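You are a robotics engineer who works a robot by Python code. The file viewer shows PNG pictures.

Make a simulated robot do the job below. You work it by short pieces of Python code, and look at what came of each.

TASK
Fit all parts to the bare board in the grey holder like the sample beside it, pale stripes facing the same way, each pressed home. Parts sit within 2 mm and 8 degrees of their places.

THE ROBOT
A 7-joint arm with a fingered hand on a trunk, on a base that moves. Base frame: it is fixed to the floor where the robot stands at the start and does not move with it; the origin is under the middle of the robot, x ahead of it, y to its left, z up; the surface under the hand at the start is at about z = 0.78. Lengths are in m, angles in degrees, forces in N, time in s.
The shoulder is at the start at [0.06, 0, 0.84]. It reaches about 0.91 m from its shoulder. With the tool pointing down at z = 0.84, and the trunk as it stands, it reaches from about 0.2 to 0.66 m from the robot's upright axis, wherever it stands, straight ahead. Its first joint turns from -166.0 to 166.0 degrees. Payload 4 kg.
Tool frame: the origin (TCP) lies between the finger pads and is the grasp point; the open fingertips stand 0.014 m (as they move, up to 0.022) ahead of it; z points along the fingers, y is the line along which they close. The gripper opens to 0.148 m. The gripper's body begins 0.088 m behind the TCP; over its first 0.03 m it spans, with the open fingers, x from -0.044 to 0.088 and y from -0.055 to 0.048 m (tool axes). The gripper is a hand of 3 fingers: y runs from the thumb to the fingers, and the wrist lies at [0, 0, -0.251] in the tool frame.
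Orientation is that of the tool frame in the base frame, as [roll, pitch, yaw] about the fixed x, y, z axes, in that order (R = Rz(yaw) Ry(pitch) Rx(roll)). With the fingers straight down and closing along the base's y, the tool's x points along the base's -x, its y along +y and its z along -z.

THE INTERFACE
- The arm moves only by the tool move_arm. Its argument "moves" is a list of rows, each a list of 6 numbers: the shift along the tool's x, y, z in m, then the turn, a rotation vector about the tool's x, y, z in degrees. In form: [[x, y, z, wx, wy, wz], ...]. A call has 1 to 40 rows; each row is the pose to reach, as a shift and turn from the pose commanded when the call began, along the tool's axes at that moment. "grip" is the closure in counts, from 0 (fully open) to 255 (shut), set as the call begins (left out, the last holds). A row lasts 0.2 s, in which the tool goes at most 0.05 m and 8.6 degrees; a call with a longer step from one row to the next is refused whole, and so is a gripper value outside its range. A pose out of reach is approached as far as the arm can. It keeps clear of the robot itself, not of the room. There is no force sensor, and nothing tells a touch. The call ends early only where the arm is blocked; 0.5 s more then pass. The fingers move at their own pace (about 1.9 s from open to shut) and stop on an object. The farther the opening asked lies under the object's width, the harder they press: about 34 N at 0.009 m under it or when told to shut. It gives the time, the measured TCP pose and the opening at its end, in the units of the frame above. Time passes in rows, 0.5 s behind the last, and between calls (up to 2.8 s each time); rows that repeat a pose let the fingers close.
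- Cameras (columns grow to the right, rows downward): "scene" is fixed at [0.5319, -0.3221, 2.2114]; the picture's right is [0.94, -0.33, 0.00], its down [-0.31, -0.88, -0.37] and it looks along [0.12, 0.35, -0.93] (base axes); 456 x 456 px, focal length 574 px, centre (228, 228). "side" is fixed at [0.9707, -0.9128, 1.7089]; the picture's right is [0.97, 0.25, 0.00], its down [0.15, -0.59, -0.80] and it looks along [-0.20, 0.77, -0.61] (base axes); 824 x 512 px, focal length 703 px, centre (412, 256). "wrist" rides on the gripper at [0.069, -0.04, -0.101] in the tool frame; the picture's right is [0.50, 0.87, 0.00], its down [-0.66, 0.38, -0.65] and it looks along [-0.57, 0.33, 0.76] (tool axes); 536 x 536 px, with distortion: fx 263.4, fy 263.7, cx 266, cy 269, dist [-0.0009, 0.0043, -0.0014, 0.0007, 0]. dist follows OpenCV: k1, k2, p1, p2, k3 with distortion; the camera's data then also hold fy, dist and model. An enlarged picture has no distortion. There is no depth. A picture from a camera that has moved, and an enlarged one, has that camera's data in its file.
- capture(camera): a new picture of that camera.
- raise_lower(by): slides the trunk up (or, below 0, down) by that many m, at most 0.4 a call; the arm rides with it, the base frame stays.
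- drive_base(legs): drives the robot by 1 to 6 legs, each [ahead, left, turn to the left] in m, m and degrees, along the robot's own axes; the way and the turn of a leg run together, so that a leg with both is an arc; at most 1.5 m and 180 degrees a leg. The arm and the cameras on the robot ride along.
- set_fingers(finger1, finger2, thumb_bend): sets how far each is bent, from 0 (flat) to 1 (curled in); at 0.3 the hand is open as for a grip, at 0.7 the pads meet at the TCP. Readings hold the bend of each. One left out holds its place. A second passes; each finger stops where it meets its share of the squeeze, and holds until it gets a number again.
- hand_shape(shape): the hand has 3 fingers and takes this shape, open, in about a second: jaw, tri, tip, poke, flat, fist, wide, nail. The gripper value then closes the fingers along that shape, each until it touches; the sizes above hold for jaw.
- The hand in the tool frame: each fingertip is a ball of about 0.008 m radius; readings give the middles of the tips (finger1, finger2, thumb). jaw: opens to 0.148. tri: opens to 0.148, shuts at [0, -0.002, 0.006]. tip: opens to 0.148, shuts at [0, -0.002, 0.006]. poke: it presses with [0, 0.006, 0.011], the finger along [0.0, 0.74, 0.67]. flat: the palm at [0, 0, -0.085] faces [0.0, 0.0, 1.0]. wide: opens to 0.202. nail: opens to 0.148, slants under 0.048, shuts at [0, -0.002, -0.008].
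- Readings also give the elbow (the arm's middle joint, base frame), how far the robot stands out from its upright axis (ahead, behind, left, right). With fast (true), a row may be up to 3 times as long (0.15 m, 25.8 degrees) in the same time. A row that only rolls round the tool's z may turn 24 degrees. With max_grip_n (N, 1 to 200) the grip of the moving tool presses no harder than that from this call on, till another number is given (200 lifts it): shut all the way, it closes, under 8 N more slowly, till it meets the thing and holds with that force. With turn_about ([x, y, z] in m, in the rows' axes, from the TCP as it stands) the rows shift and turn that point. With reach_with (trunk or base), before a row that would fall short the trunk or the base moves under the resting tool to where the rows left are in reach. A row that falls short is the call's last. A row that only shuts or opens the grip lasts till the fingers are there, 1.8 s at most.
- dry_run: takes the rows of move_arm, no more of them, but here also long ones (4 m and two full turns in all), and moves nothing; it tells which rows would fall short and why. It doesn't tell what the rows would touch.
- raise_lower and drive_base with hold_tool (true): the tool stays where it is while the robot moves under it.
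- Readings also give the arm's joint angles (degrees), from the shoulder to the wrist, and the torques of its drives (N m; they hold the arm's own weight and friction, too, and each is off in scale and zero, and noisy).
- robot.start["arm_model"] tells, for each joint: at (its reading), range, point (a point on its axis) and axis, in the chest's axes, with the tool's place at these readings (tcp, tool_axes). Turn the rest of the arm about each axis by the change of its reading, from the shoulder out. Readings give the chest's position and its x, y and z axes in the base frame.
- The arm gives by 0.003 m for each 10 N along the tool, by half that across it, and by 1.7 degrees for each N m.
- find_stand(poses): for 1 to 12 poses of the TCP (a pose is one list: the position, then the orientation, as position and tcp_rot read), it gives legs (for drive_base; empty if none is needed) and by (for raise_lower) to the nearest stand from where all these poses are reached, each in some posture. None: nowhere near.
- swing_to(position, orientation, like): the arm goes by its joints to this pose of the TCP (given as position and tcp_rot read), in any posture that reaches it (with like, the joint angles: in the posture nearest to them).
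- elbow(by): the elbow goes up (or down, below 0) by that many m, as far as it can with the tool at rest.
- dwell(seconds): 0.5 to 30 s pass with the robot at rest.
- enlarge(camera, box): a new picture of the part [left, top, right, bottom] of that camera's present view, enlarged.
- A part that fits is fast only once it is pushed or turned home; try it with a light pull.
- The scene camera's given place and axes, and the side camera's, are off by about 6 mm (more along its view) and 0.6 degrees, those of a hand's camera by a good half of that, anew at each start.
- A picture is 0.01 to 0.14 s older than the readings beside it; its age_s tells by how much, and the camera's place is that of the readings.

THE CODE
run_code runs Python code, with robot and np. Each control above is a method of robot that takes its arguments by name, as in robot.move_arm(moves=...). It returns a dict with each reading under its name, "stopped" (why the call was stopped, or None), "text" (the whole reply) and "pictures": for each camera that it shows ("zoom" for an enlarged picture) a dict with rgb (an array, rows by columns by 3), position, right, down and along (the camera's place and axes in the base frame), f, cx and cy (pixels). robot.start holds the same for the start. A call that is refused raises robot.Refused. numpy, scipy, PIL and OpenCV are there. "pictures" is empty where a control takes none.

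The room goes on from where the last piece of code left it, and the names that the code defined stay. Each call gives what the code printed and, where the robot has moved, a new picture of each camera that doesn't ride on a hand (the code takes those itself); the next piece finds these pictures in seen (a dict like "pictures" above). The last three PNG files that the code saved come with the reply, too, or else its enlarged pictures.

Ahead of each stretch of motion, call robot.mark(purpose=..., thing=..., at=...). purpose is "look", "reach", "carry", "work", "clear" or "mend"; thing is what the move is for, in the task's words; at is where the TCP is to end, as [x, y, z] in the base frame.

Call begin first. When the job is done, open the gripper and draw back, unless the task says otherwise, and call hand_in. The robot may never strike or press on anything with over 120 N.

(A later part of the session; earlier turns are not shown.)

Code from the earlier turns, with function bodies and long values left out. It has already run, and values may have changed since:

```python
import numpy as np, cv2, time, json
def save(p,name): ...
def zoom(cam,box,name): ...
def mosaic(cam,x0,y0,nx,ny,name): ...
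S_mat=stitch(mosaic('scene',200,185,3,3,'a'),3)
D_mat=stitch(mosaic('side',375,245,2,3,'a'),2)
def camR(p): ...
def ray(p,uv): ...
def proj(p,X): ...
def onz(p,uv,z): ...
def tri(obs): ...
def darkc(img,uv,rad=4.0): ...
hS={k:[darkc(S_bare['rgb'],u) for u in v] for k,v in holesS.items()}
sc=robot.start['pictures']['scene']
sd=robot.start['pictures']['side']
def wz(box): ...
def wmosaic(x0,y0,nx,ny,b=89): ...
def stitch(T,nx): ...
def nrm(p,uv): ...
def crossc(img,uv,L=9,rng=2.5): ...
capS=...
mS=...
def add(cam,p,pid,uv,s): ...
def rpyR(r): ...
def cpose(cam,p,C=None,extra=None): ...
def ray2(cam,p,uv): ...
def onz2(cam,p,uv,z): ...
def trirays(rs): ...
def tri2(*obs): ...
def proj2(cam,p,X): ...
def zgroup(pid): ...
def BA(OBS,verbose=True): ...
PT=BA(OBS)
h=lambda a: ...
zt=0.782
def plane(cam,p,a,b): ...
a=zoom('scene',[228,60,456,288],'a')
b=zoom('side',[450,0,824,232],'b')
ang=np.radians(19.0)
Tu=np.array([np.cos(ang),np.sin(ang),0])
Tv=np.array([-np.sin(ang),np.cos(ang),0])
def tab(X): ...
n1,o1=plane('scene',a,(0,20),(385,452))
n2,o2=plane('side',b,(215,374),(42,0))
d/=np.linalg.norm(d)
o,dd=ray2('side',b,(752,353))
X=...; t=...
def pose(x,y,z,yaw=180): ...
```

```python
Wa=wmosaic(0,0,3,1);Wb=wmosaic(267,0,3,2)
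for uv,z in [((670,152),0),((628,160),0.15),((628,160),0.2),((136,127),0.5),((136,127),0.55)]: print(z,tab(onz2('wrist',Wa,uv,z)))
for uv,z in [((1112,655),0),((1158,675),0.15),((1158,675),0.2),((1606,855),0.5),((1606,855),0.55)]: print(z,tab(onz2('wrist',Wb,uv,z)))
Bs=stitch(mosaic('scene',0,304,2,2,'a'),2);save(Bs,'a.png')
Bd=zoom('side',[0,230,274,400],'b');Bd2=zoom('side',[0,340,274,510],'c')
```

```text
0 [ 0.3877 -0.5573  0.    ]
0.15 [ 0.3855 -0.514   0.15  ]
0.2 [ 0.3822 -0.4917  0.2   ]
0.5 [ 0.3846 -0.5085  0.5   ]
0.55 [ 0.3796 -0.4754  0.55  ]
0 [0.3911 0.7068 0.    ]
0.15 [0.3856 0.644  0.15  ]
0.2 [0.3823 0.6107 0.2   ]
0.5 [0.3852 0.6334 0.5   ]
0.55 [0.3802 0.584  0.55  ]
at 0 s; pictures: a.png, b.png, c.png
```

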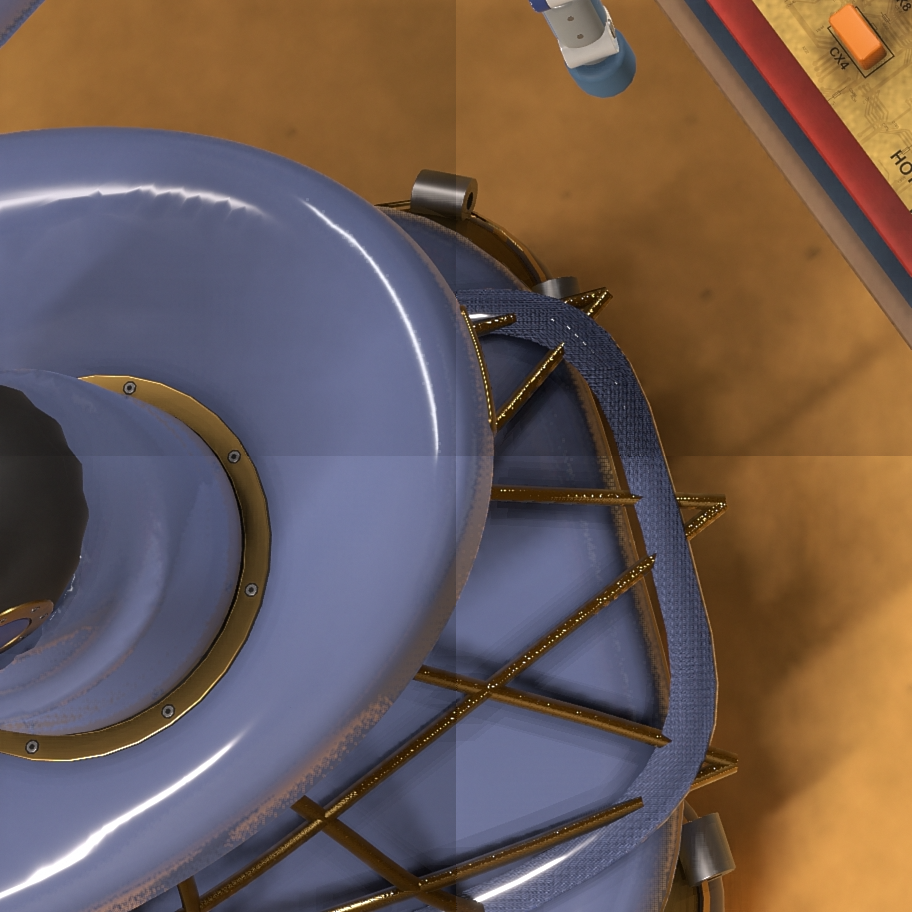

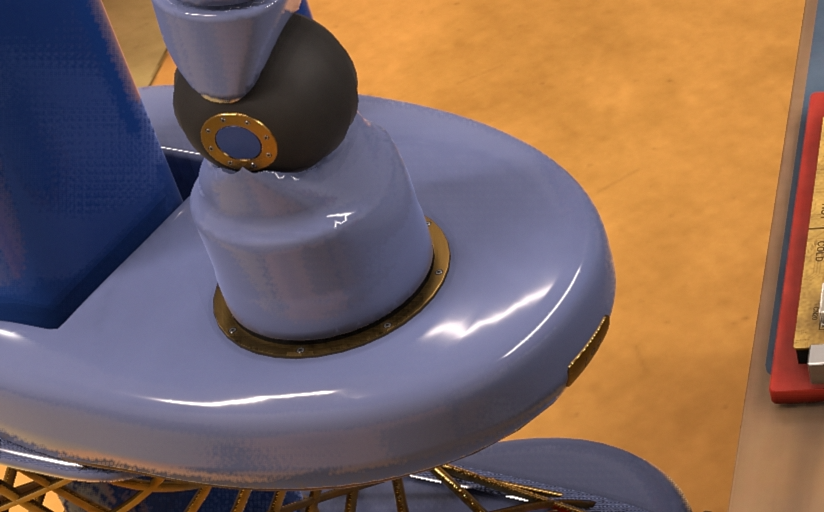

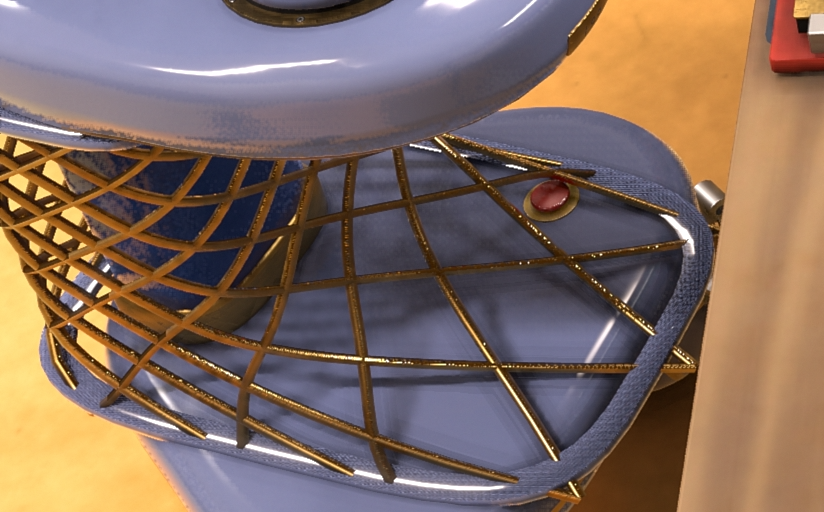

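```python
print('spike L',tri2(('scene',Bs,(610,290)),('wrist',Wb,(232,124))))
print('roller',tri2(('scene',Bs,(470,200)),('wrist',Wb,(490,82))))
print('spike mid',tri2(('scene',Bs,(726,500)),('side',Bd2,(696,368))))
print('spike R',tri2(('scene',Bs,(739,767)),('side',Bd2,(579,500))))
print('plate',tri2(('scene',Bs,(494,428)),('side',Bd,(607,316))),tri2(('scene',Bs,(251,590)),('side',Bd,(388,325))))
for z in(.6,.64,.68): print([onz2('scene',Bs,uv,z) for uv in[(494,428),(450,620),(350,760),(100,127),(380,205)]])
for z in(.05,.1): print([onz2('scene',Bs,uv,z) for uv in[(733,860),(575,285),(440,172)]])
for z in(.15,.2): print([onz2('scene',Bs,uv,z) for uv in[(680,840),(640,560),(535,280)]])
def tabx(u,v,z): return u*Tu+v*Tv+np.array([0,0,z])
for v in(-0.1,0.2):
  for u in np.arange(.74,.92,.02):
    X=tabx(u,v,.825);r=robot.find_stand(poses=[pose(*X)]);L=r['legs']
    print(round(u,2),v,L,r['by'],tab([L[0][0],L[0][1],0]) if L else None)
```

```text
spike L (array([0.2385, 0.132 , 0.2498]), array([0.8336, 0.8336]))
roller (array([0.154 , 0.2415, 0.1263]), array([0.7625, 0.7625]))
spike mid (array([ 0.27  , -0.0026,  0.2573]), array([1.1854, 1.1854]))
spike R (array([ 0.2402, -0.1392,  0.2635]), array([1.0189, 1.0189]))
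plate (array([0.2528, 0.0028, 0.674 ]), array([16.0193, 16.0193])) (array([ 0.1255, -0.0382,  0.6776]), array([0.0053, 0.0053]))
[array([0.2255, 0.0087, 0.6   ]), array([ 0.1862, -0.0665,  0.6   ]), array([ 0.1302, -0.1095,  0.6   ]), array([0.0844, 0.2063, 0.6   ]), array([0.2003, 0.1259, 0.6   ])]
[array([0.2331, 0.0006, 0.64  ]), array([ 0.1948, -0.0728,  0.64  ]), array([ 0.1401, -0.1147,  0.64  ]), array([0.0955, 0.1933, 0.64  ]), array([0.2086, 0.1149, 0.64  ])]
[array([ 0.2407, -0.0076,  0.68  ]), array([ 0.2034, -0.0791,  0.68  ]), array([ 0.1501, -0.12  ,  0.68  ]), array([0.1066, 0.1802, 0.68  ]), array([0.2168, 0.1038, 0.68  ])]
[array([ 0.1918, -0.1672,  0.05  ]), array([0.1896, 0.1887, 0.05  ]), array([0.1274, 0.2858, 0.05  ])]
[array([ 0.1996, -0.1707,  0.1   ]), array([0.1976, 0.1769, 0.1   ]), array([0.1368, 0.2718, 0.1   ])]
[array([ 0.1824, -0.1542,  0.15  ]), array([ 0.2008, -0.0002,  0.15  ]), array([0.1839, 0.176 , 0.15  ])]
[array([ 0.1909, -0.1582,  0.2   ]), array([ 0.2088, -0.0079,  0.2   ]), array([0.1923, 0.164 , 0.2   ])]
0.74 -0.1 [[0.15, 0.0, 0.0]] 0.2 [ 0.1418 -0.0488  0.    ]
0.76 -0.1 [[0.15, 0.0, 0.0]] 0.2 [ 0.1418 -0.0488  0.    ]
0.78 -0.1 [[0.15, 0.0, 0.0]] 0.2 [ 0.1418 -0.0488  0.    ]
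0.8 -0.1 [[0.15, 0.0, 0.0]] 0.2 [ 0.1418 -0.0488  0.    ]
0.82 -0.1 [[0.15, 0.0, 0.0]] 0.2 [ 0.1418 -0.0488  0.    ]
0.84 -0.1 None None None
0.86 -0.1 None None None
0.88 -0.1 None None None
0.9 -0.1 None None None
0.92 -0.1 None None None
0.74 0.2 [[0.075, 0.225, 0.0]] 0.2 [0.1442 0.1883 0.    ]
0.76 0.2 [[0.075, 0.225, 0.0]] 0.2 [0.1442 0.1883 0.    ]
0.78 0.2 [[0.075, 0.225, 0.0]] 0.2 [0.1442 0.1883 0.    ]
0.8 0.2 [[0.075, 0.225, 0.0]] 0.2 [0.1442 0.1883 0.    ]
0.82 0.2 [[0.075, 0.225, 0.0]] 0.2 [0.1442 0.1883 0.    ]
0.84 0.2 None None None
0.86 0.2 None None None
0.88 0.2 None None None
0.9 0.2 None None None
0.92 0.2 None None None
at 0 s; pictures: scene, side
```

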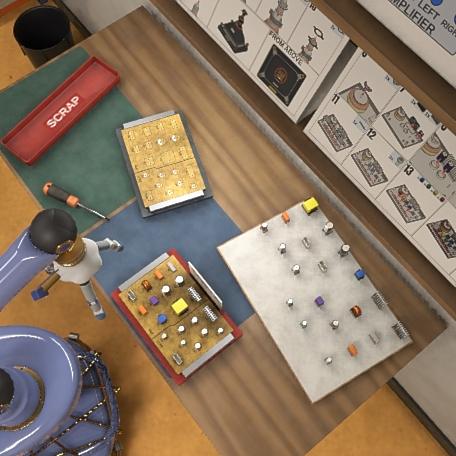

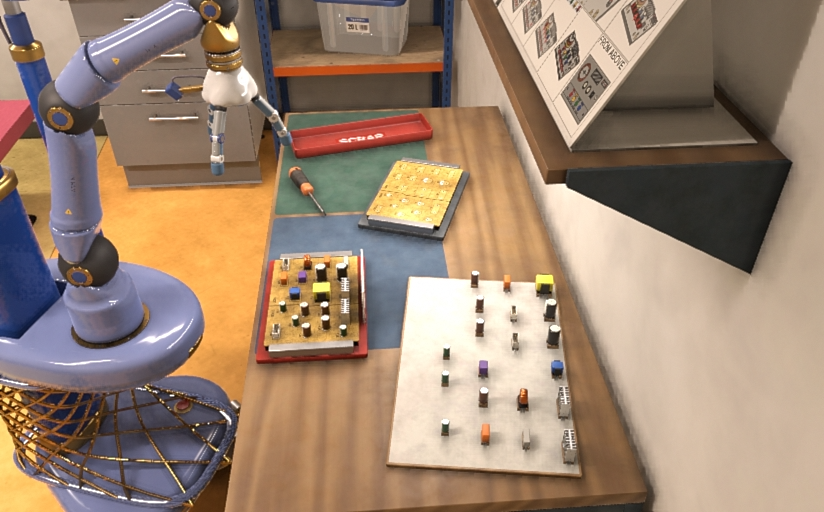

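```python
def oracle(ahead,left,rad=.615,z=.825,base=None):
    bx,by,hd=base or (0,0,0)
    c,s=np.cos(np.radians(hd)),np.sin(np.radians(hd))
    S=np.array([bx+c*(ahead+.06)-s*left,by+s*(ahead+.06)+c*left])
    P=[[S[0]+rad*np.cos(np.radians(hd+f)),S[1]+rad*np.sin(np.radians(hd+f)),z,180,0,180+hd+f] for f in(0,70,-70,140,-140)]
    r=robot.find_stand(poses=P);return r['legs'],r['by']
t0=time.time()
print(oracle(0.15,0),oracle(0.075,0),oracle(0,0),time.time()-t0)
res=[]
for j in range(-8,7):
    for i in range(-1,7):
        x,y=i*.075,j*.075;u,v,_=tab([x,y,0])
        if .115<u<.2:
            L,b_=oracle(x,y);res.append((round(u,3),round(v,3),L,b_))
for r in sorted(res,key=lambda r:r[0]): print(r)
print('wall-floor',[tab(onz2('scene',sc,h(uv),0)) for uv in[(772,766),(800,795),(890,900)]])
zoom('scene',[356,326,456,426],'a')
```

```text
(None, None) (None, None) (None, None) 0.5352611541748047
(np.float64(0.115), np.float64(-0.357), None, None)
(np.float64(0.117), np.float64(-0.12), None, None)
(np.float64(0.12), np.float64(0.117), None, None)
(np.float64(0.122), np.float64(0.355), None, None)
(np.float64(0.137), np.float64(-0.523), None, None)
(np.float64(0.139), np.float64(-0.286), None, None)
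(np.float64(0.142), np.float64(-0.049), None, None)
(np.float64(0.144), np.float64(0.188), None, None)
(np.float64(0.147), np.float64(0.425), None, None)
(np.float64(0.159), np.float64(-0.689), None, None)
(np.float64(0.162), np.float64(-0.452), None, None)
(np.float64(0.164), np.float64(-0.215), None, None)
(np.float64(0.166), np.float64(0.022), None, None)
(np.float64(0.169), np.float64(0.259), None, None)
(np.float64(0.184), np.float64(-0.618), None, None)
(np.float64(0.186), np.float64(-0.381), None, None)
(np.float64(0.188), np.float64(-0.144), None, None)
(np.float64(0.191), np.float64(0.093), None, None)
(np.float64(0.193), np.float64(0.33), None, None)
wall-floor [array([ 1.0221, -0.6456,  0.    ]), array([ 1.0259, -0.7156,  0.    ]), array([ 1.0233, -0.9462,  0.    ])]
at 0 s; pictures: scene, side, a.png
```

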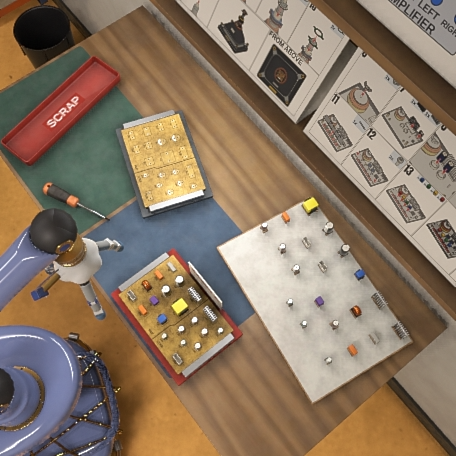

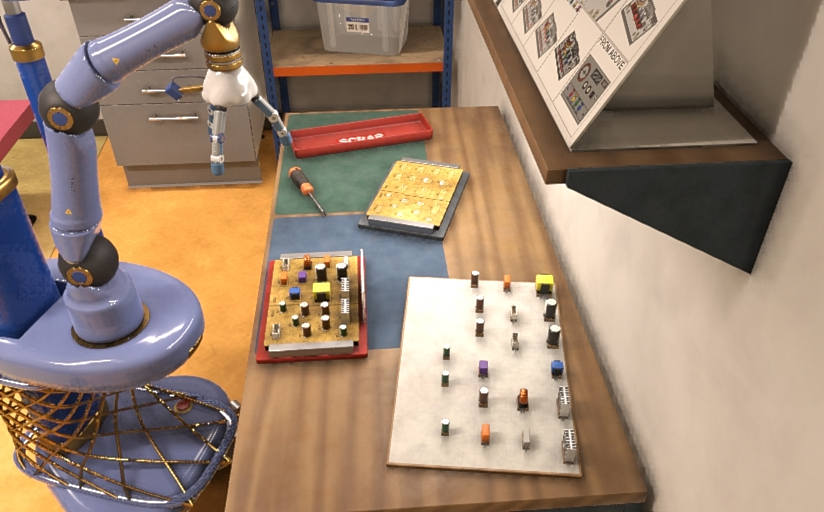

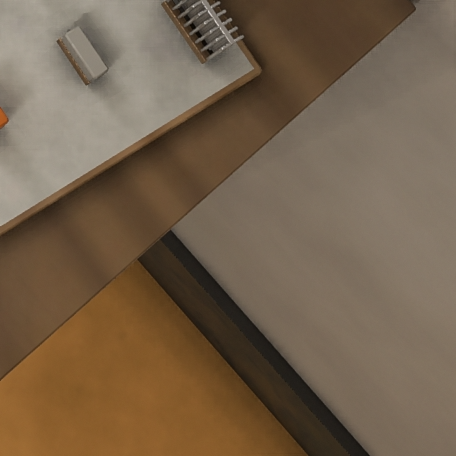

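```python
def oracle(ahead,left,rad=.61,z=.825,base=None,fs=(0,85,-85)):
    bx,by,hd=base or (0,0,0)
    c,s=np.cos(np.radians(hd)),np.sin(np.radians(hd))
    S=np.array([bx+c*(ahead+.06)-s*left,by+s*(ahead+.06)+c*left])
    P=[[S[0]+rad*np.cos(np.radians(hd+f)),S[1]+rad*np.sin(np.radians(hd+f)),z,180,0,180+hd+f] for f in fs]
    r=robot.find_stand(poses=P);return r['legs'],r['by']
print(oracle(0.15,0),oracle(0.075,0),oracle(0,0))
res=[]
for j in range(-8,7):
    for i in range(-1,7):
        x,y=i*.075,j*.075;u,v,_=tab([x,y,0])
        if .115<u<.2:
            L,b_=oracle(x,y);res.append((float(round(u,3)),float(round(v,3)),(round(x,3),round(y,3)),L,b_))
for r in sorted(res,key=lambda r:r[0]): print(r)
```

```text
([[0.15, 0.0, 0.0]], 0.2) ([[0.15, 0.0, 0.0]], 0.2) ([[0.075, 0.0, 0.0]], 0.2)
(0.115, -0.357, (0.225, -0.3), None, None)
(0.117, -0.12, (0.15, -0.075), [[0.15, -0.075, 0.0]], 0.2)
(0.12, 0.117, (0.075, 0.15), [[0.075, 0.15, 0.0]], 0.2)
(0.122, 0.355, (0.0, 0.375), [[0.0, 0.375, 0.0]], 0.2)
(0.137, -0.523, (0.3, -0.45), None, None)
(0.139, -0.286, (0.225, -0.225), None, None)
(0.142, -0.049, (0.15, 0.0), [[0.15, 0.0, 0.0]], 0.2)
(0.144, 0.188, (0.075, 0.225), [[0.075, 0.225, 0.0]], 0.2)
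(0.147, 0.425, (0.0, 0.45), [[0.0, 0.45, 0.0]], 0.2)
(0.159, -0.689, (0.375, -0.6), None, None)
(0.162, -0.452, (0.3, -0.375), None, None)
(0.164, -0.215, (0.225, -0.15), None, None)
(0.166, 0.022, (0.15, 0.075), None, None)
(0.169, 0.259, (0.075, 0.3), None, None)
(0.184, -0.618, (0.375, -0.525), None, None)
(0.186, -0.381, (0.3, -0.3), None, None)
(0.188, -0.144, (0.225, -0.075), None, None)
(0.191, 0.093, (0.15, 0.15), None, None)
(0.193, 0.33, (0.075, 0.375), None, None)
at 0 s; pictures: scene, side
```

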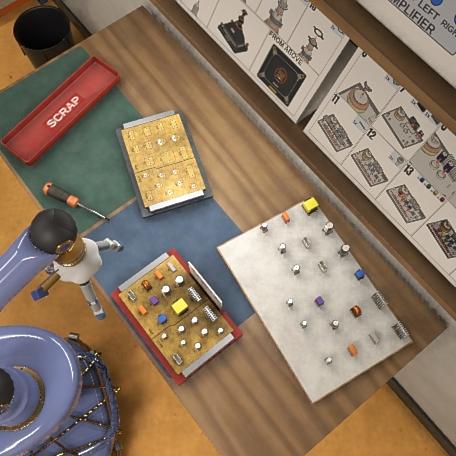

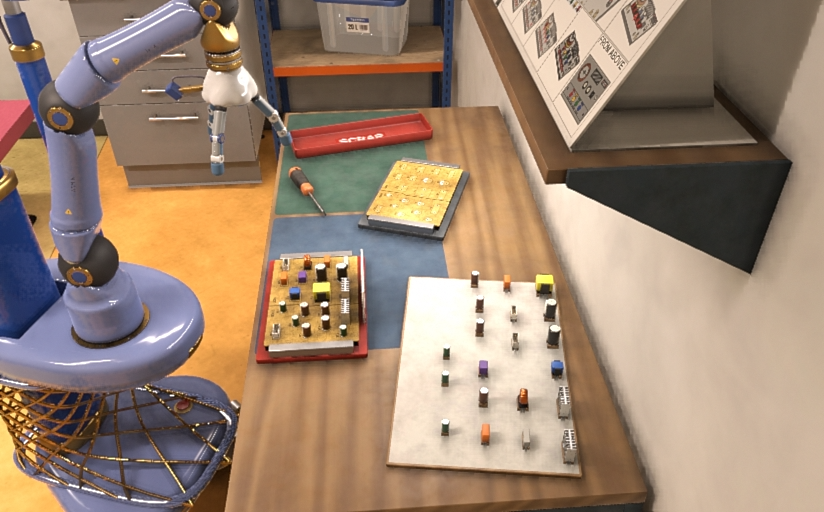

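```python
for z,rad in((.9,.61),(.9,.6)):
  print(z,rad)
  for (x,y) in[(.225,-.3),(.225,-.225),(.3,-.45),(.3,-.375),(.225,-.15),(.15,.075),(.075,.3),(.15,-.3),(.225,-.45)]:
    print((x,y),tab([x,y,0])[:2],oracle(x,y,rad,z),oracle(x,y,rad,z,fs=(60,-60)))
print('map')
for j in range(-4,-17,-1):
    s=''
    for i in range(0,15):
        L,b_=oracle(i*.075,j*.075,.61,.9)
        s+= ' .' if L is None else (' O' if (L and abs(L[0][0]-i*.075)<.01 and abs(L[0][1]-j*.075)<.01) else ' +')
    print(f'{j*.075:6.3f}',s)
```

```text
0.9 0.61
(0.225, -0.3) [ 0.1151 -0.3569] (None, None) (None, None)
(0.225, -0.225) [ 0.1395 -0.286 ] (None, None) (None, None)
(0.3, -0.45) [ 0.1371 -0.5232] (None, None) (None, None)
(0.3, -0.375) [ 0.1616 -0.4522] (None, None) (None, None)
(0.225, -0.15) [ 0.1639 -0.2151] (None, None) (None, None)
(0.15, 0.075) [0.1662 0.0221] (None, None) (None, None)
(0.075, 0.3) [0.1686 0.2592] (None, None) (None, None)
(0.15, -0.3) [ 0.0442 -0.3325] (None, None) (None, None)
(0.225, -0.45) [ 0.0662 -0.4987] (None, None) (None, None)
0.9 0.6
(0.225, -0.3) [ 0.1151 -0.3569] (None, None) (None, None)
(0.225, -0.225) [ 0.1395 -0.286 ] (None, None) (None, None)
(0.3, -0.45) [ 0.1371 -0.5232] (None, None) (None, None)
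(0.3, -0.375) [ 0.1616 -0.4522] (None, None) (None, None)
(0.225, -0.15) [ 0.1639 -0.2151] (None, None) (None, None)
(0.15, 0.075) [0.1662 0.0221] (None, None) (None, None)
(0.075, 0.3) [0.1686 0.2592] (None, None) (None, None)
(0.15, -0.3) [ 0.0442 -0.3325] (None, None) (None, None)
(0.225, -0.45) [ 0.0662 -0.4987] ([[0.225, -0.525, 0.0], [0.0, 0.0, 60.0]], 0.3) (None, None)
map
-0.300  . . . . . . . . . . . . . . .
-0.375  . . . . . . . . . . . . . . .
-0.450  + O . . . . . . . . . . . . .
-0.525  + O . . . . . . . . . . . . .
-0.600  . . . . . . . . . + + + + O .
-0.675  . + + + + O . . + + + + + O .
-0.750  + + + + + + + + + + + + + O .
-0.825  + + + + + + + + + + + + + + O
-0.900  + + + + + + + + + + + + + + O
-0.975  + + + + + + + + + + + + + + +
-1.050  + + + + + + + + + + + + + + O
-1.125  + + + + + + + + + + + O . . .
-1.200  + + + + + + + + O . . . . . .
at 0 s; pictures: scene, side
```

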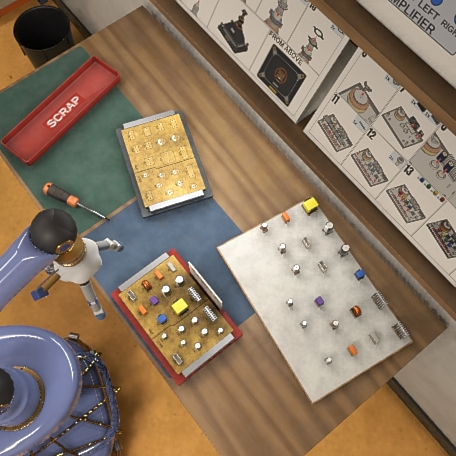

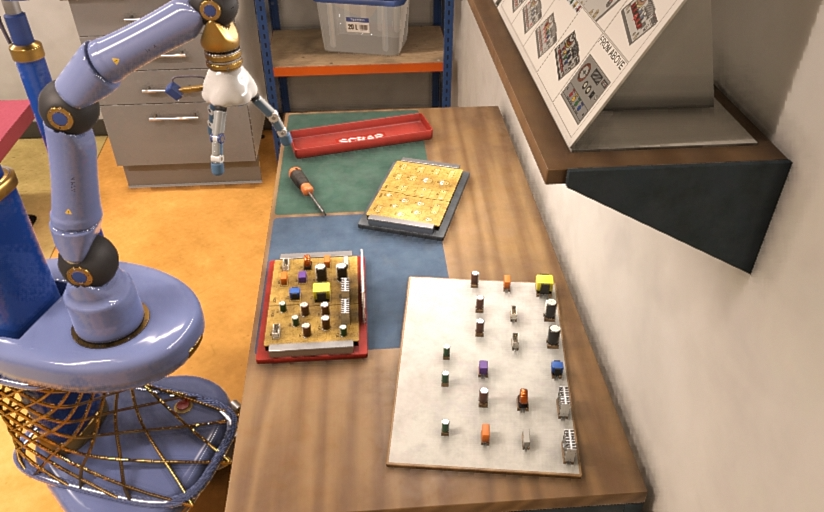

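```python
def Rz(a): a=np.radians(a);return np.array([[np.cos(a),-np.sin(a),0],[np.sin(a),np.cos(a),0],[0,0,1.]])
def fit2d(A,B):
    A=np.array(A)[:,:2];B=np.array(B)[:,:2];a=A-A.mean(0);b=B-B.mean(0)
    th=np.degrees(np.arctan2((a[:,0]*b[:,1]-a[:,1]*b[:,0]).sum(),(a*b).sum()));t=B.mean(0)-Rz(th)[:2,:2]@A.mean(0)
    return th,t,B-(A@Rz(th)[:2,:2].T+t)
PL={k:(PT[('h',k,0)]+PT[('h',k,1)])/2 for k in hS};BY=-0.70;ZB=0.8128
ks=list(capS);th,t,e=fit2d([PL[k] for k in ks],[PT[('s',k)] for k in ks]);print(th,np.abs(e).max()*1000)
SP={k:np.r_[Rz(th)[:2,:2]@PL[k][:2]+t,ZB] for k in PL};SY=BY+th
# models in mm: x across, y along the pins (boxes); z from the body's underside
def box(ax,ay,z0,z1):
    V=np.array([[sx*ax/2,sy*ay/2,z] for z in(z0,z1) for sx,sy in((-1,-1),(1,-1),(1,1),(-1,1))])
    return [V[[i,j]] for i,j in[(0,1),(1,2),(2,3),(3,0),(4,5),(5,6),(6,7),(7,4),(0,4),(1,5),(2,6),(3,7)]]
def circ(r,z): a=np.radians(np.arange(0,361,10));return np.c_[r*np.cos(a),r*np.sin(a),a*0+z]
def wire(t):
    d=DIM[t];W=[]
    if t in('g','br','bk'): return [circ(d[0]/2,0),circ(d[0]/2,d[2]-1),np.array([[-d[0]*.3,0,d[2]],[d[0]*.3,0,d[2]]]),np.array([[0,-d[0]*.3,d[2]],[0,d[0]*.3,d[2]]])]
    if t=='L':
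        a=np.radians(np.arange(0,361,10));r=11.5
        return box(d[0],d[1],0,3)+[np.c_[a*0+s*6,r*np.cos(a),d[2]-r+r*np.sin(a)] for s in(-1,1)]
    if t in('T10','T11'): return box(d[0],d[1]*.7,3,d[2])+box(d[0]*.55,d[1],3,d[2]*.9)+box(d[0]*.9,d[1]*.9,0,3)
    return box(d[0],d[1],0,d[2])
DIM={'g':(11,11,19.5),'br':(13.5,13.5,24.6),'bk':(18.5,18.5,34.6),'R':(9,26,9),'CX':(11,22,17),'L':(16,26,27),'CN':(10,24,11),'K':(15,19,16),'T10':(32,32,26),'T11':(20,22,17),'HS':(14,38,30)}
TYPE={'R1':'R','CX3':'CX','CX4':'CX','L2':'L','CN5':'CN','CN20':'CN','K8':'K','C6':'bk','C7':'bk','HS9':'HS','HS12':'HS','T10':'T10','T11':'T11','C13':'br','C14':'br','C15':'br','C16':'br','C17':'g','C18':'g','C19':'g'}
def boxaround(cam,X,half):
    p={'scene':sc,'side':sd}.get(cam) or robot.capture(camera='wrist')['pictures']['wrist']
    uv=proj2(cam,p,X)[0];o,R=cpose(cam,p);dist=((X-o)@R)[2];hp=max(half*p['f']/dist,{'scene':38,'side':43,'wrist':45}[cam])
    H,W=p['rgb'].shape[:2];hx=hp*W/H
    l=int(np.clip(uv[0]-hx,0,W-2*hx));t=int(np.clip(uv[1]-hp,0,H-2*hp))
    return robot.enlarge(camera=cam,box=[l,t,l+int(2*hx),t+int(2*hp)])['pictures']['zoom']
def crop(cam,p,X,half,size=400,W=(),cols=None):
    uv=proj2(cam,p,X)[0];o,R=cpose(cam,p);s=size/2/(half*p['f']/((X-o)@R)[2])
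    M=np.array([[s,0,size/2-.5-s*(uv[0]-.5)],[0,s,size/2-.5-s*(uv[1]-.5)]])
    im=cv2.warpAffine(p['rgb'],M,(size,size),flags=cv2.INTER_CUBIC)
    for i,w in enumerate(W):
        q=(proj2(cam,p,w)-uv)*s+size/2-.5
        cv2.polylines(im,[np.round(q*16).astype(np.int32)],False,cols[i] if cols else (0,255,255),1,cv2.LINE_AA,4)
    return im
def place(t,X,R): return [w/1000@R.T+X for w in wire(t)]
SPIC={}
for k in ['R1','CX4','L2','CN5','K8','T10','T11','HS9','C7','C15','C18']:
    SPIC[k]={c:boxaround(c,SP[k]+[0,0,.01],.02) for c in('wrist','side','scene')}
def show(keys,name,size=400):
    save(np.vstack([np.hstack([crop(c,SPIC[k][c],SP[k]+[0,0,DIM[TYPE[k]][2]/2000],max(DIM[TYPE[k]])/1000*.75,size,place(TYPE[k],SP[k],Rz(SY))) for k in keys]) for c in('wrist','side')]),name)
show(['R1','CX4','CN5','K8'],'a.png');show(['L2','T10','T11','HS9'],'b.png');show(['C7','C15','C18'],'c.png')
```

```text
19.64309417675145 0.06819406080448356
at 0 s; pictures: a.png, b.png, c.png
```

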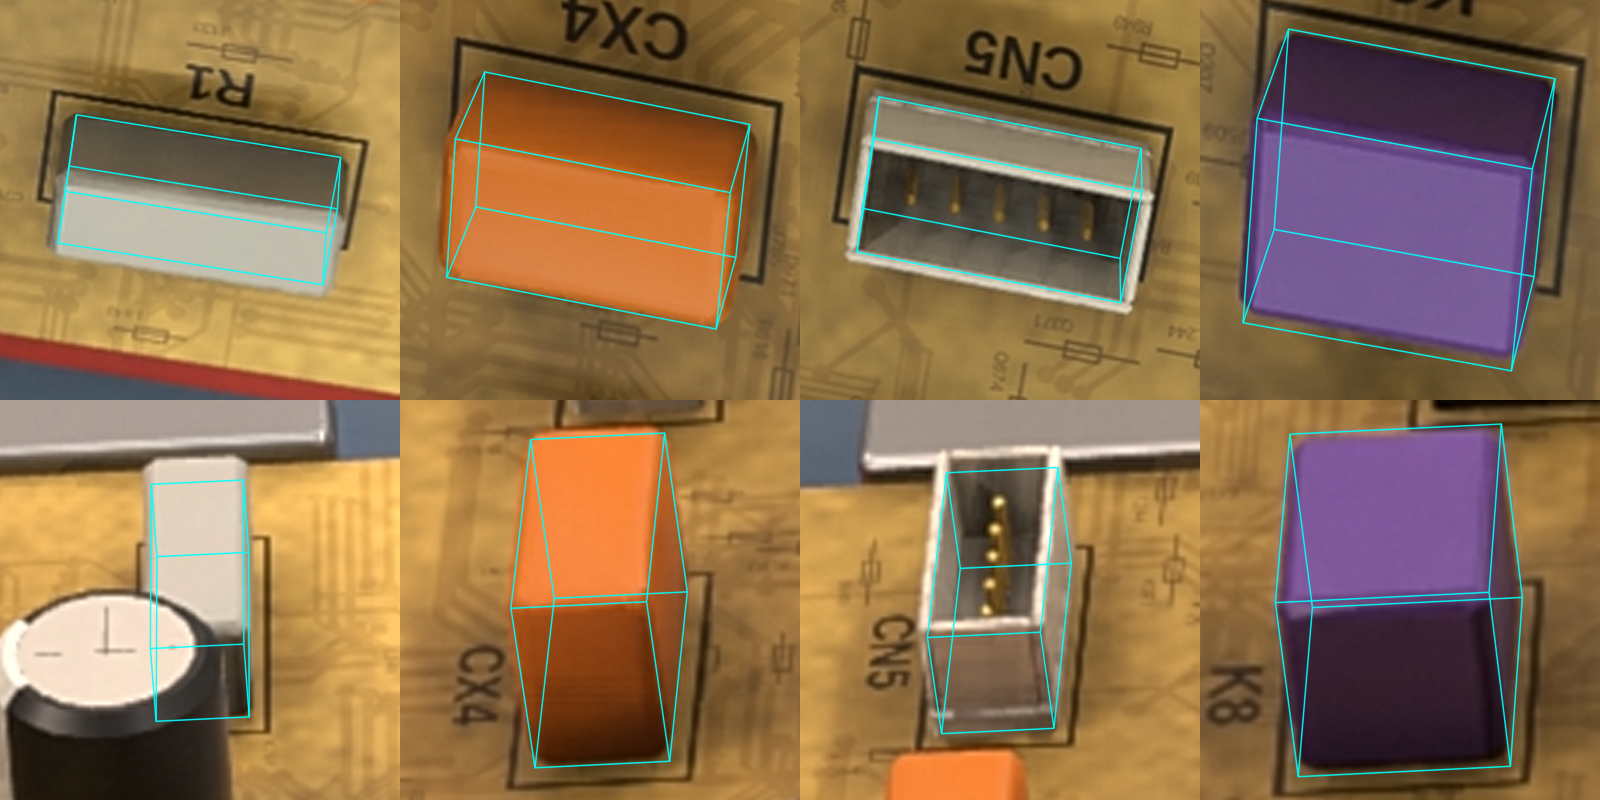

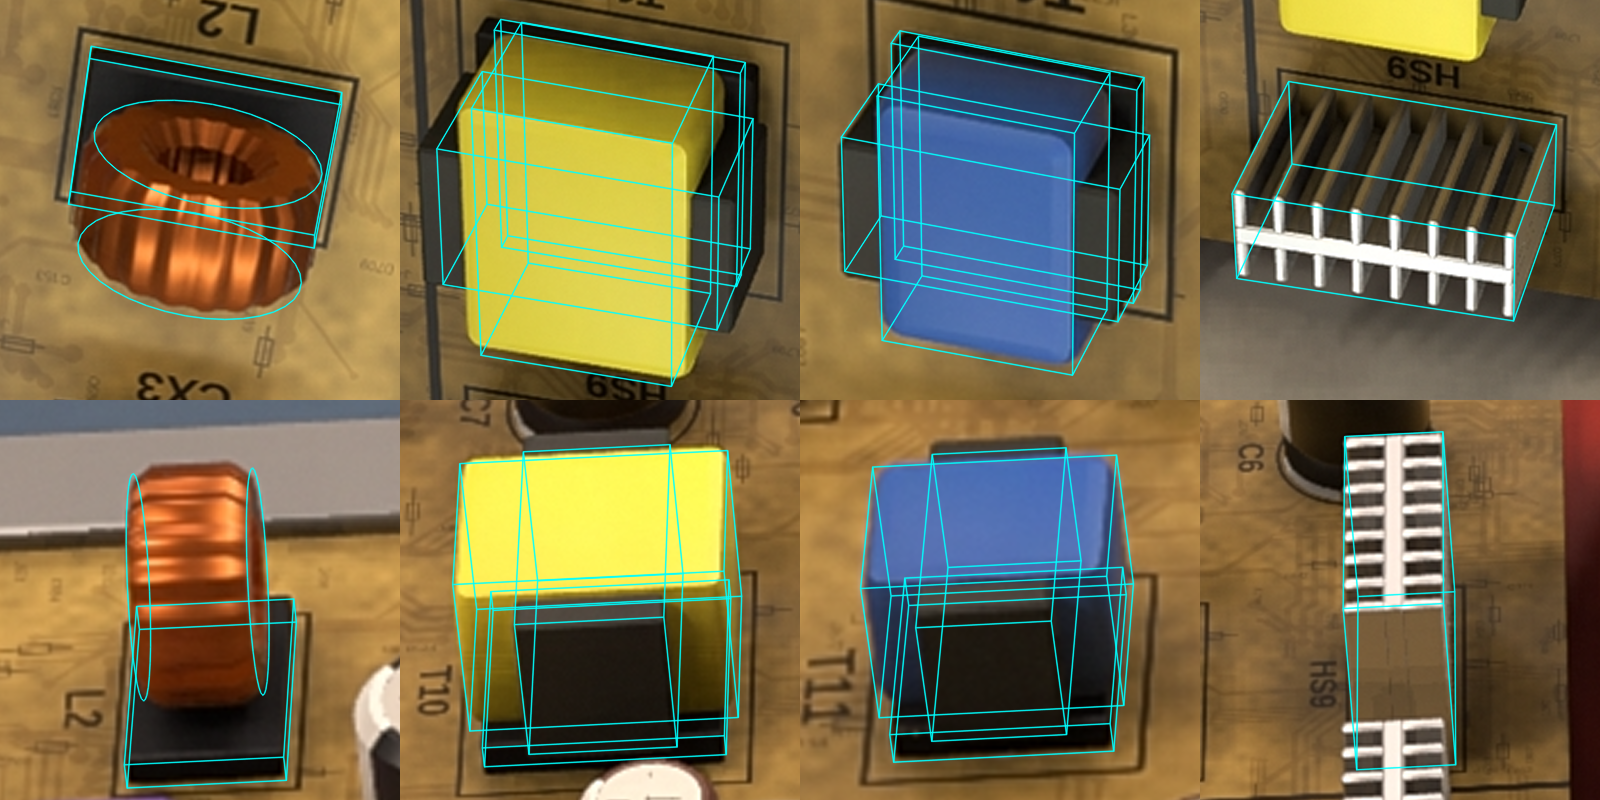

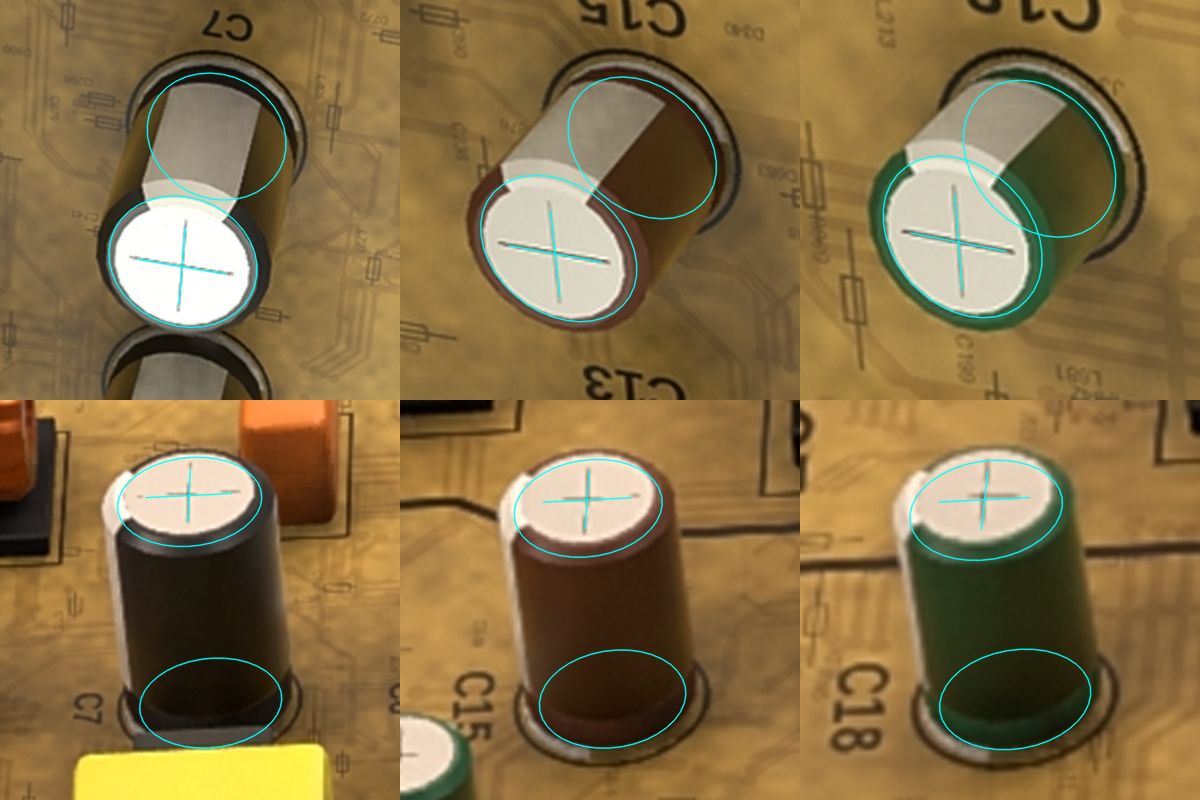

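```python
DIM={'g':(13,13,19.5),'br':(16,16,24.6),'bk':(22,22,34.6),'R':(10,28,11),'CX':(11,24,17.3),'L':(16,26,28),'CN':(11,26,12.2),'K':(15,20,15.3),'T10':(32,36,26.3),'T11':(19,23,17.3),'HS':(14,38,29.3)}
ZM=0.7982
topS={'CXa':('CX',(517,187)),'CXb':('CX',(918,985)),'CNa':('CN',(641,340)),'CNb':('CN',(739,483)),'K':('K',(719,692)),'L':('L',(944,749)),'R':('R',(1048,913)),'T10':('T10',(666,113)),'T11':('T11',(962,533)),'HSa':('HS',(1088,679)),'HSb':('HS',(1215,863))}
MP={k:dict(t=k[:-1],X=np.r_[PT[('m',k)][:2],ZM],yaw=10.5+(180 if k in('br1','br4','bk2','g2') else 0)) for k in mS}
for k,(t,uv) in topS.items():
    X=onz2('scene',S_mat,uv,ZM+DIM[t][2]/1000);X[2]=ZM;MP[k]=dict(t=t,X=X,yaw=10.5)
MPIC={k:{c:boxaround(c,m['X']+[0,0,.01],.02) for c in('side','scene')} for k,m in MP.items()}
def showm(keys,name,size=270):
    save(np.vstack([np.hstack([crop(c,MPIC[k][c],MP[k]['X']+[0,0,DIM[MP[k]['t']][2]/2000-.002],max(DIM[MP[k]['t']])/1000*.8,size,place(MP[k]['t'],MP[k]['X'],Rz(MP[k]['yaw']))) for k in keys]) for c in('scene','side')]),name)
showm(['CXa','CXb','CNa','CNb','K','R'],'a.png');showm(['L','T10','T11','HSa','HSb','bk1'],'b.png');showm(['br1','br2','br4','g1','g2','bk2'],'c.png')
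for k,m in MP.items(): print(k,m['X'],tab(m['X'])[:2])
for k in PL: print(k,tab(PL[k])[:2])
```

```text
br1 [0.8115 0.1775 0.7982] [ 0.8251 -0.0963]
br2 [0.8348 0.1065 0.7982] [ 0.8241 -0.1711]
br3 [0.8467 0.0416 0.7982] [ 0.8141 -0.2363]
br4 [ 0.8831 -0.1229  0.7982] [ 0.795  -0.4037]
bk1 [0.9686 0.116  0.7982] [ 0.9536 -0.2056]
bk2 [0.9816 0.0451 0.7982] [ 0.9428 -0.2769]
g1 [ 0.8002 -0.0335  0.7982] [ 0.7457 -0.2922]
g2 [ 0.8118 -0.0964  0.7982] [ 0.7362 -0.3555]
g3 [ 0.8348 -0.1982  0.7982] [ 0.7247 -0.4592]
CXa [0.8755 0.1842 0.7982] [ 0.8878 -0.1109]
CXb [ 0.8985 -0.1944  0.7982] [ 0.7862 -0.4764]
CNa [0.9008 0.1009 0.7982] [ 0.8846 -0.1978]
CNb [0.9153 0.0266 0.7982] [ 0.8741 -0.2728]
K [ 0.8707 -0.0555  0.7982] [ 0.8052 -0.336 ]
L [ 0.9453 -0.111   0.7982] [ 0.8576 -0.4127]
R [ 0.9621 -0.1849  0.7982] [ 0.8495 -0.4881]
T10 [0.9484 0.1919 0.7982] [ 0.9592 -0.1274]
T11 [ 0.9942 -0.0268  0.7982] [ 0.9313 -0.349 ]
HSa [ 1.0131 -0.1042  0.7982] [ 0.924  -0.4283]
HSb [ 1.0288 -0.1909  0.7982] [ 0.9106 -0.5155]
R1 [0.8254 0.304 ]
CX3 [0.7903 0.3186]
L2 [0.7519 0.3302]
CN5 [0.7111 0.3469]
CX4 [0.6949 0.3017]
K8 [0.7295 0.2915]
C7 [0.765  0.2777]
C6 [0.8033 0.2631]
HS9 [0.7924 0.2118]
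T10 [0.749  0.2273]
T11 [0.7014 0.2485]
HS12 [0.7715 0.1534]
C13 [0.7397 0.1775]
C14 [0.7291 0.1419]
C15 [0.7049 0.1931]
C16 [0.6913 0.1374]
C17 [0.6804 0.1721]
C18 [0.6697 0.2194]
C19 [0.7522 0.1114]
CN20 [0.6412 0.1638]
at 0 s; pictures: a.png, b.png, c.png
```

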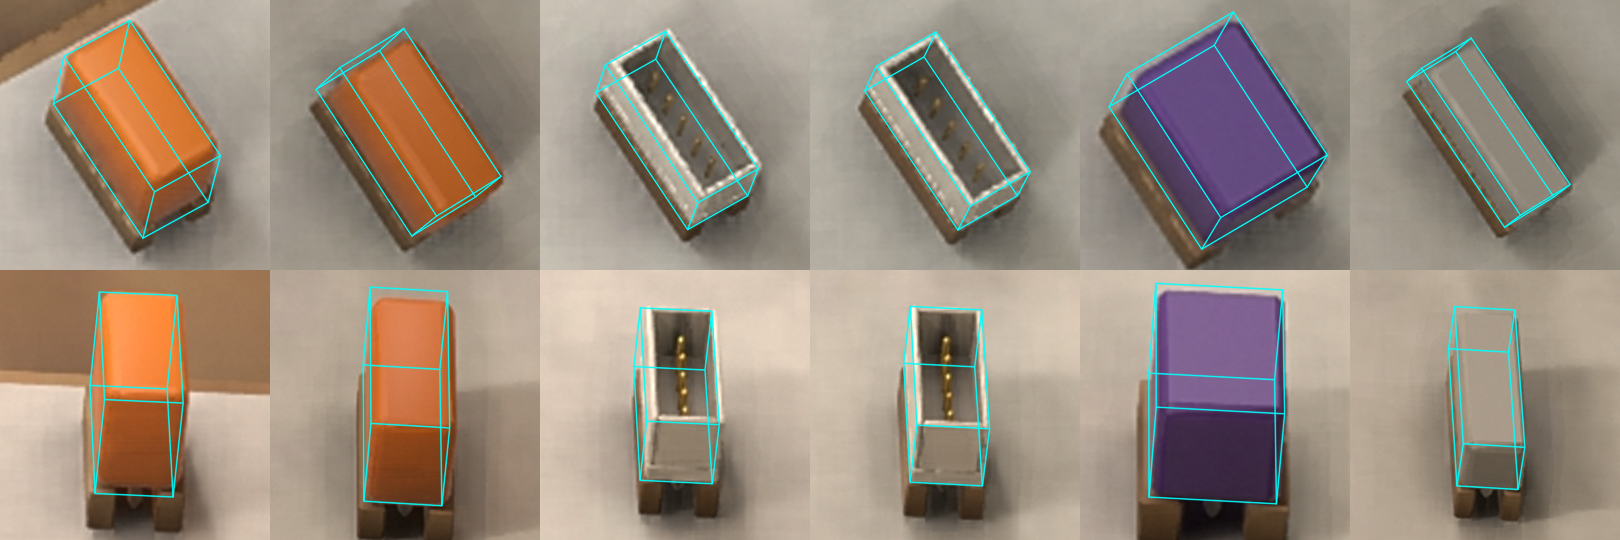

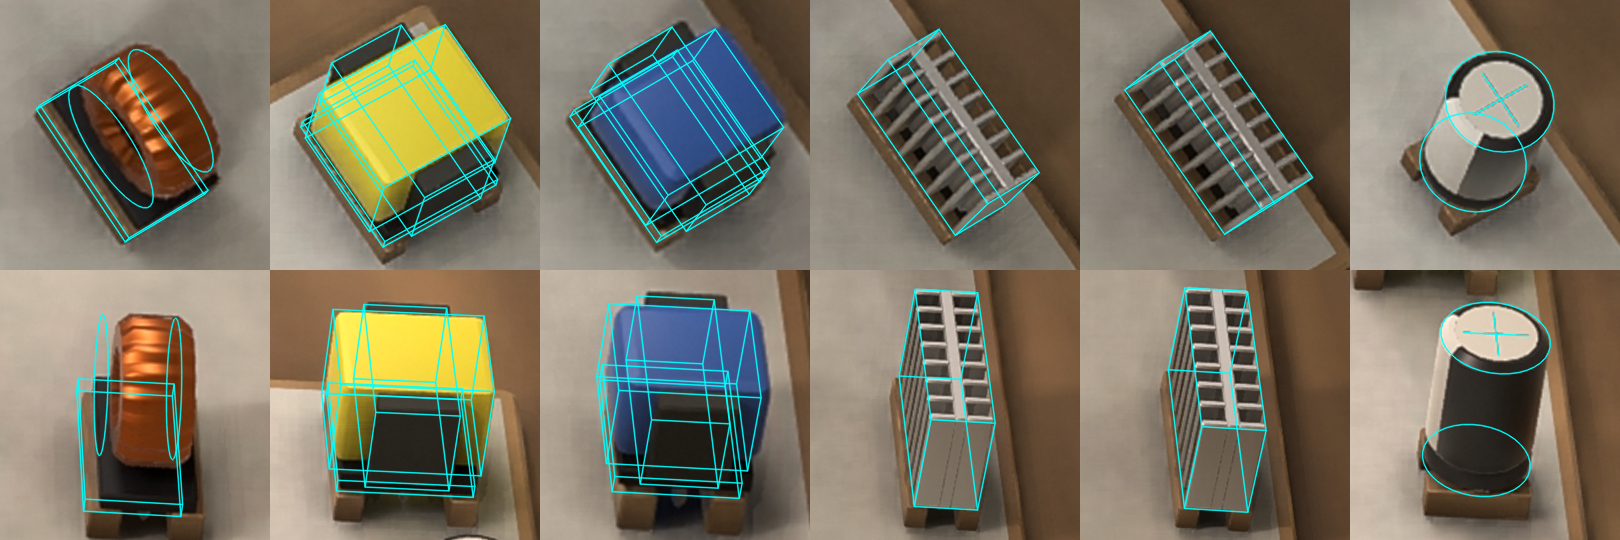

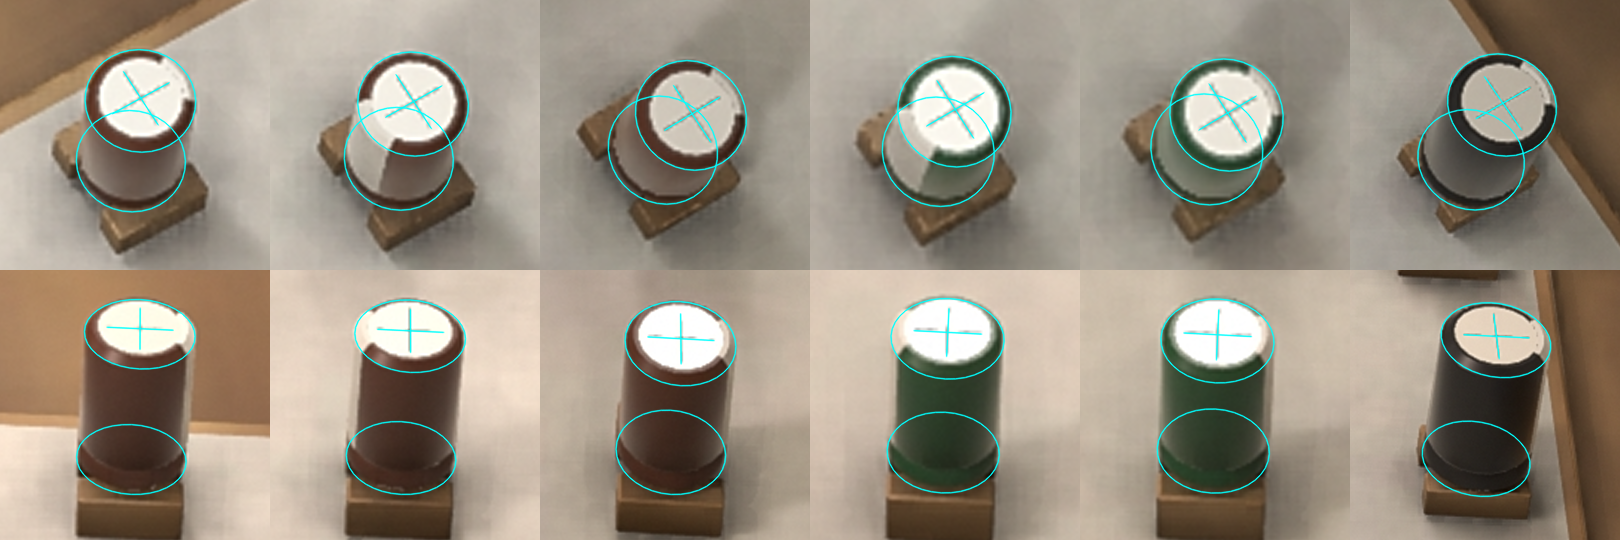

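```python
ST={}
LOG=[]
def upd(r,quiet=False):
    ST.update({k:r[k] for k in r if k not in('pictures','text')})
    ST['P']=np.array(r['position']);ST['R']=rpyR(r['tcp_rot'])
    LOG.append({k:r[k] for k in r if k not in('pictures',)})
    if not quiet: print('t',r['clock'],'P',r['position'],'rot',r['tcp_rot'],'gap',r['finger_gap'],'q',r['joint angles'],'tq',r['joint torques'],'STOP' if r['stopped'] else '',r['stopped'] or '')
    return r
upd(robot.start)
robot.mark(purpose='reach',thing='green capacitor',at=[0.800,-0.034,0.82])
r=upd(robot.raise_lower(by=0.26,hold_tool=True));print(r['text'])
```

```text
t 0.0 P [0.3843, 0.096, 1.0941] rot [179.9, 0.3, -179.9] gap 0.1479 q [-15.5, 4.1, 1.2, 60.5, -0.1, 115.2, -73.3] tq [-0.62, -6.81, 0.1, -3.66, -0.04, 0.03, 0.01]  
t 4.3 P [0.3828, 0.0961, 1.0952] rot [179.9, 0.2, -179.9] gap 0.1479 q [-18.8, -1.9, -2.1, 115.0, -0.1, 66.6, -73.3] tq [0.08, -6.41, 0.14, -4.12, -0.12, 0.13, 0.04]  
clock: 4.3
position: [0.3828, 0.0961, 1.0952]
tcp_rot: [179.9, 0.2, -179.9]
finger_gap: 0.1479
shape: jaw
bend: [0.3, 0.3, 0.3]
fingertips: [[0.0713, 0.0404, 0.0057], [-0.0712, 0.0408, 0.0058], [0.0007, -0.0826, 0.0062]]
joint angles: [-18.8, -1.9, -2.1, 115.0, -0.1, 66.6, -73.3]
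joint torques: [0.08, -6.41, 0.14, -4.12, -0.12, 0.13, 0.04]
elbow: [0.0859, 0.0051, 1.4385]
trunk travel left (down, up): [-0.535, 0.055]
robot x, y, heading: [0.0004, 0.0043, -0.3]
stands out: [0.467, 0.285, 0.337, 0.261]
chest position: [0.0006, 0.0001, 1.1002]
chest axes: [[1.0, 0.0, 0.0], [0.0, 1.0, -0.0001], [0.0, 0.0001, 1.0]]
at 4 s; pictures: scene, side
```

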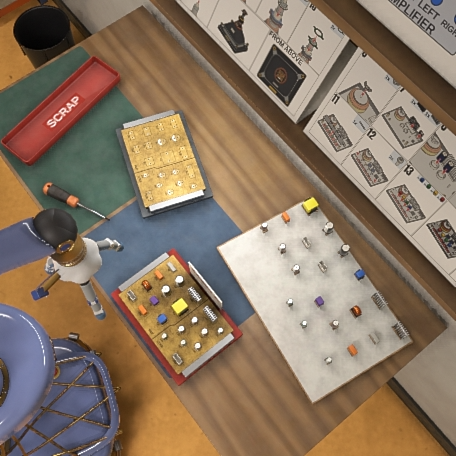

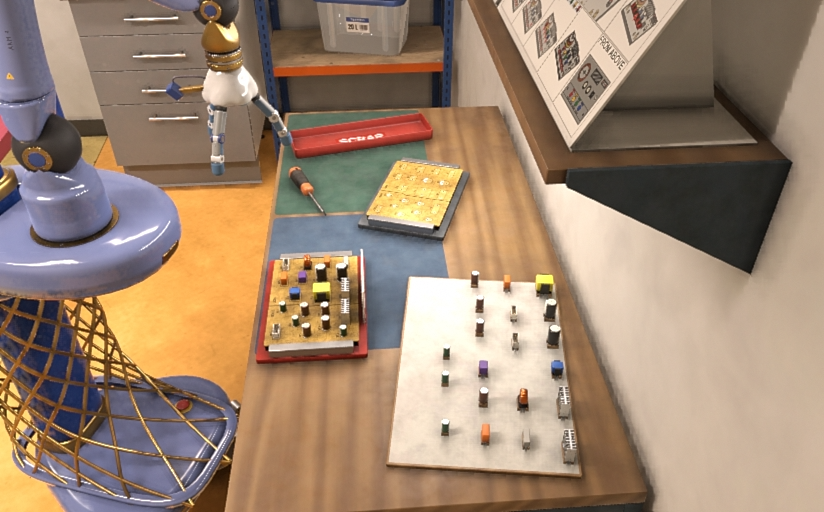

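```python
def base():
    c=np.array(ST['chest position']);a=ST['chest axes'][0];return c[0],c[1],np.degrees(np.arctan2(a[1],a[0]))
def basetab():
    x,y,hd=base();return np.r_[tab([x,y,0])[:2],hd-19.0]
def leg(frm,to):
    # poses (u,v,heading) in the table frame -> one arc leg
    d=Rz(-frm[2])[:2,:2]@(np.array(to[:2])-frm[:2]);th=np.radians(to[2]-frm[2])
    if abs(th)>1e-6:
        V=np.array([[np.sin(th),-(1-np.cos(th))],[1-np.cos(th),np.sin(th)]])/th;d=np.linalg.solve(V,d)
    return [float(d[0]),float(d[1]),float(np.degrees(th))]
L=leg(basetab(),(0.145,-0.13,0));print(L)
r=upd(robot.drive_base(legs=[L]));print(r['text']);print(basetab())
```

```text
[0.16461253577980844, -0.10476419061286156, 19.0]
t 6.4 P [0.5119, 0.1345, 1.0942] rot [179.8, 0.3, -161.5] gap 0.1479 q [-18.8, -1.9, -2.1, 114.9, -0.1, 66.7, -73.3] tq [-0.46, -6.11, -0.04, -4.07, 0.02, 0.03, -0.02]  
clock: 6.4
position: [0.5119, 0.1345, 1.0942]
tcp_rot: [179.8, 0.3, -161.5]
finger_gap: 0.1479
shape: jaw
bend: [0.3, 0.3, 0.3]
fingertips: [[0.0713, 0.0404, 0.0057], [-0.0712, 0.0408, 0.0058], [0.0007, -0.0826, 0.0062]]
joint angles: [-18.8, -1.9, -2.1, 114.9, -0.1, 66.7, -73.3]
joint torques: [-0.46, -6.11, -0.04, -4.07, 0.02, 0.03, -0.02]
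elbow: [0.2563, -0.0448, 1.4375]
trunk travel left (down, up): [-0.535, 0.055]
robot x, y, heading: [0.1784, -0.0815, 18.5]
stands out: [0.467, 0.316, 0.336, 0.322]
chest position: [0.1788, -0.0789, 1.0998]
chest axes: [[0.9482, 0.3175, -0.0001], [-0.3175, 0.9482, 0.0001], [0.0001, -0.0001, 1.0]]
[ 0.1434 -0.1328 -0.4871]
at 6 s; pictures: scene, side
```

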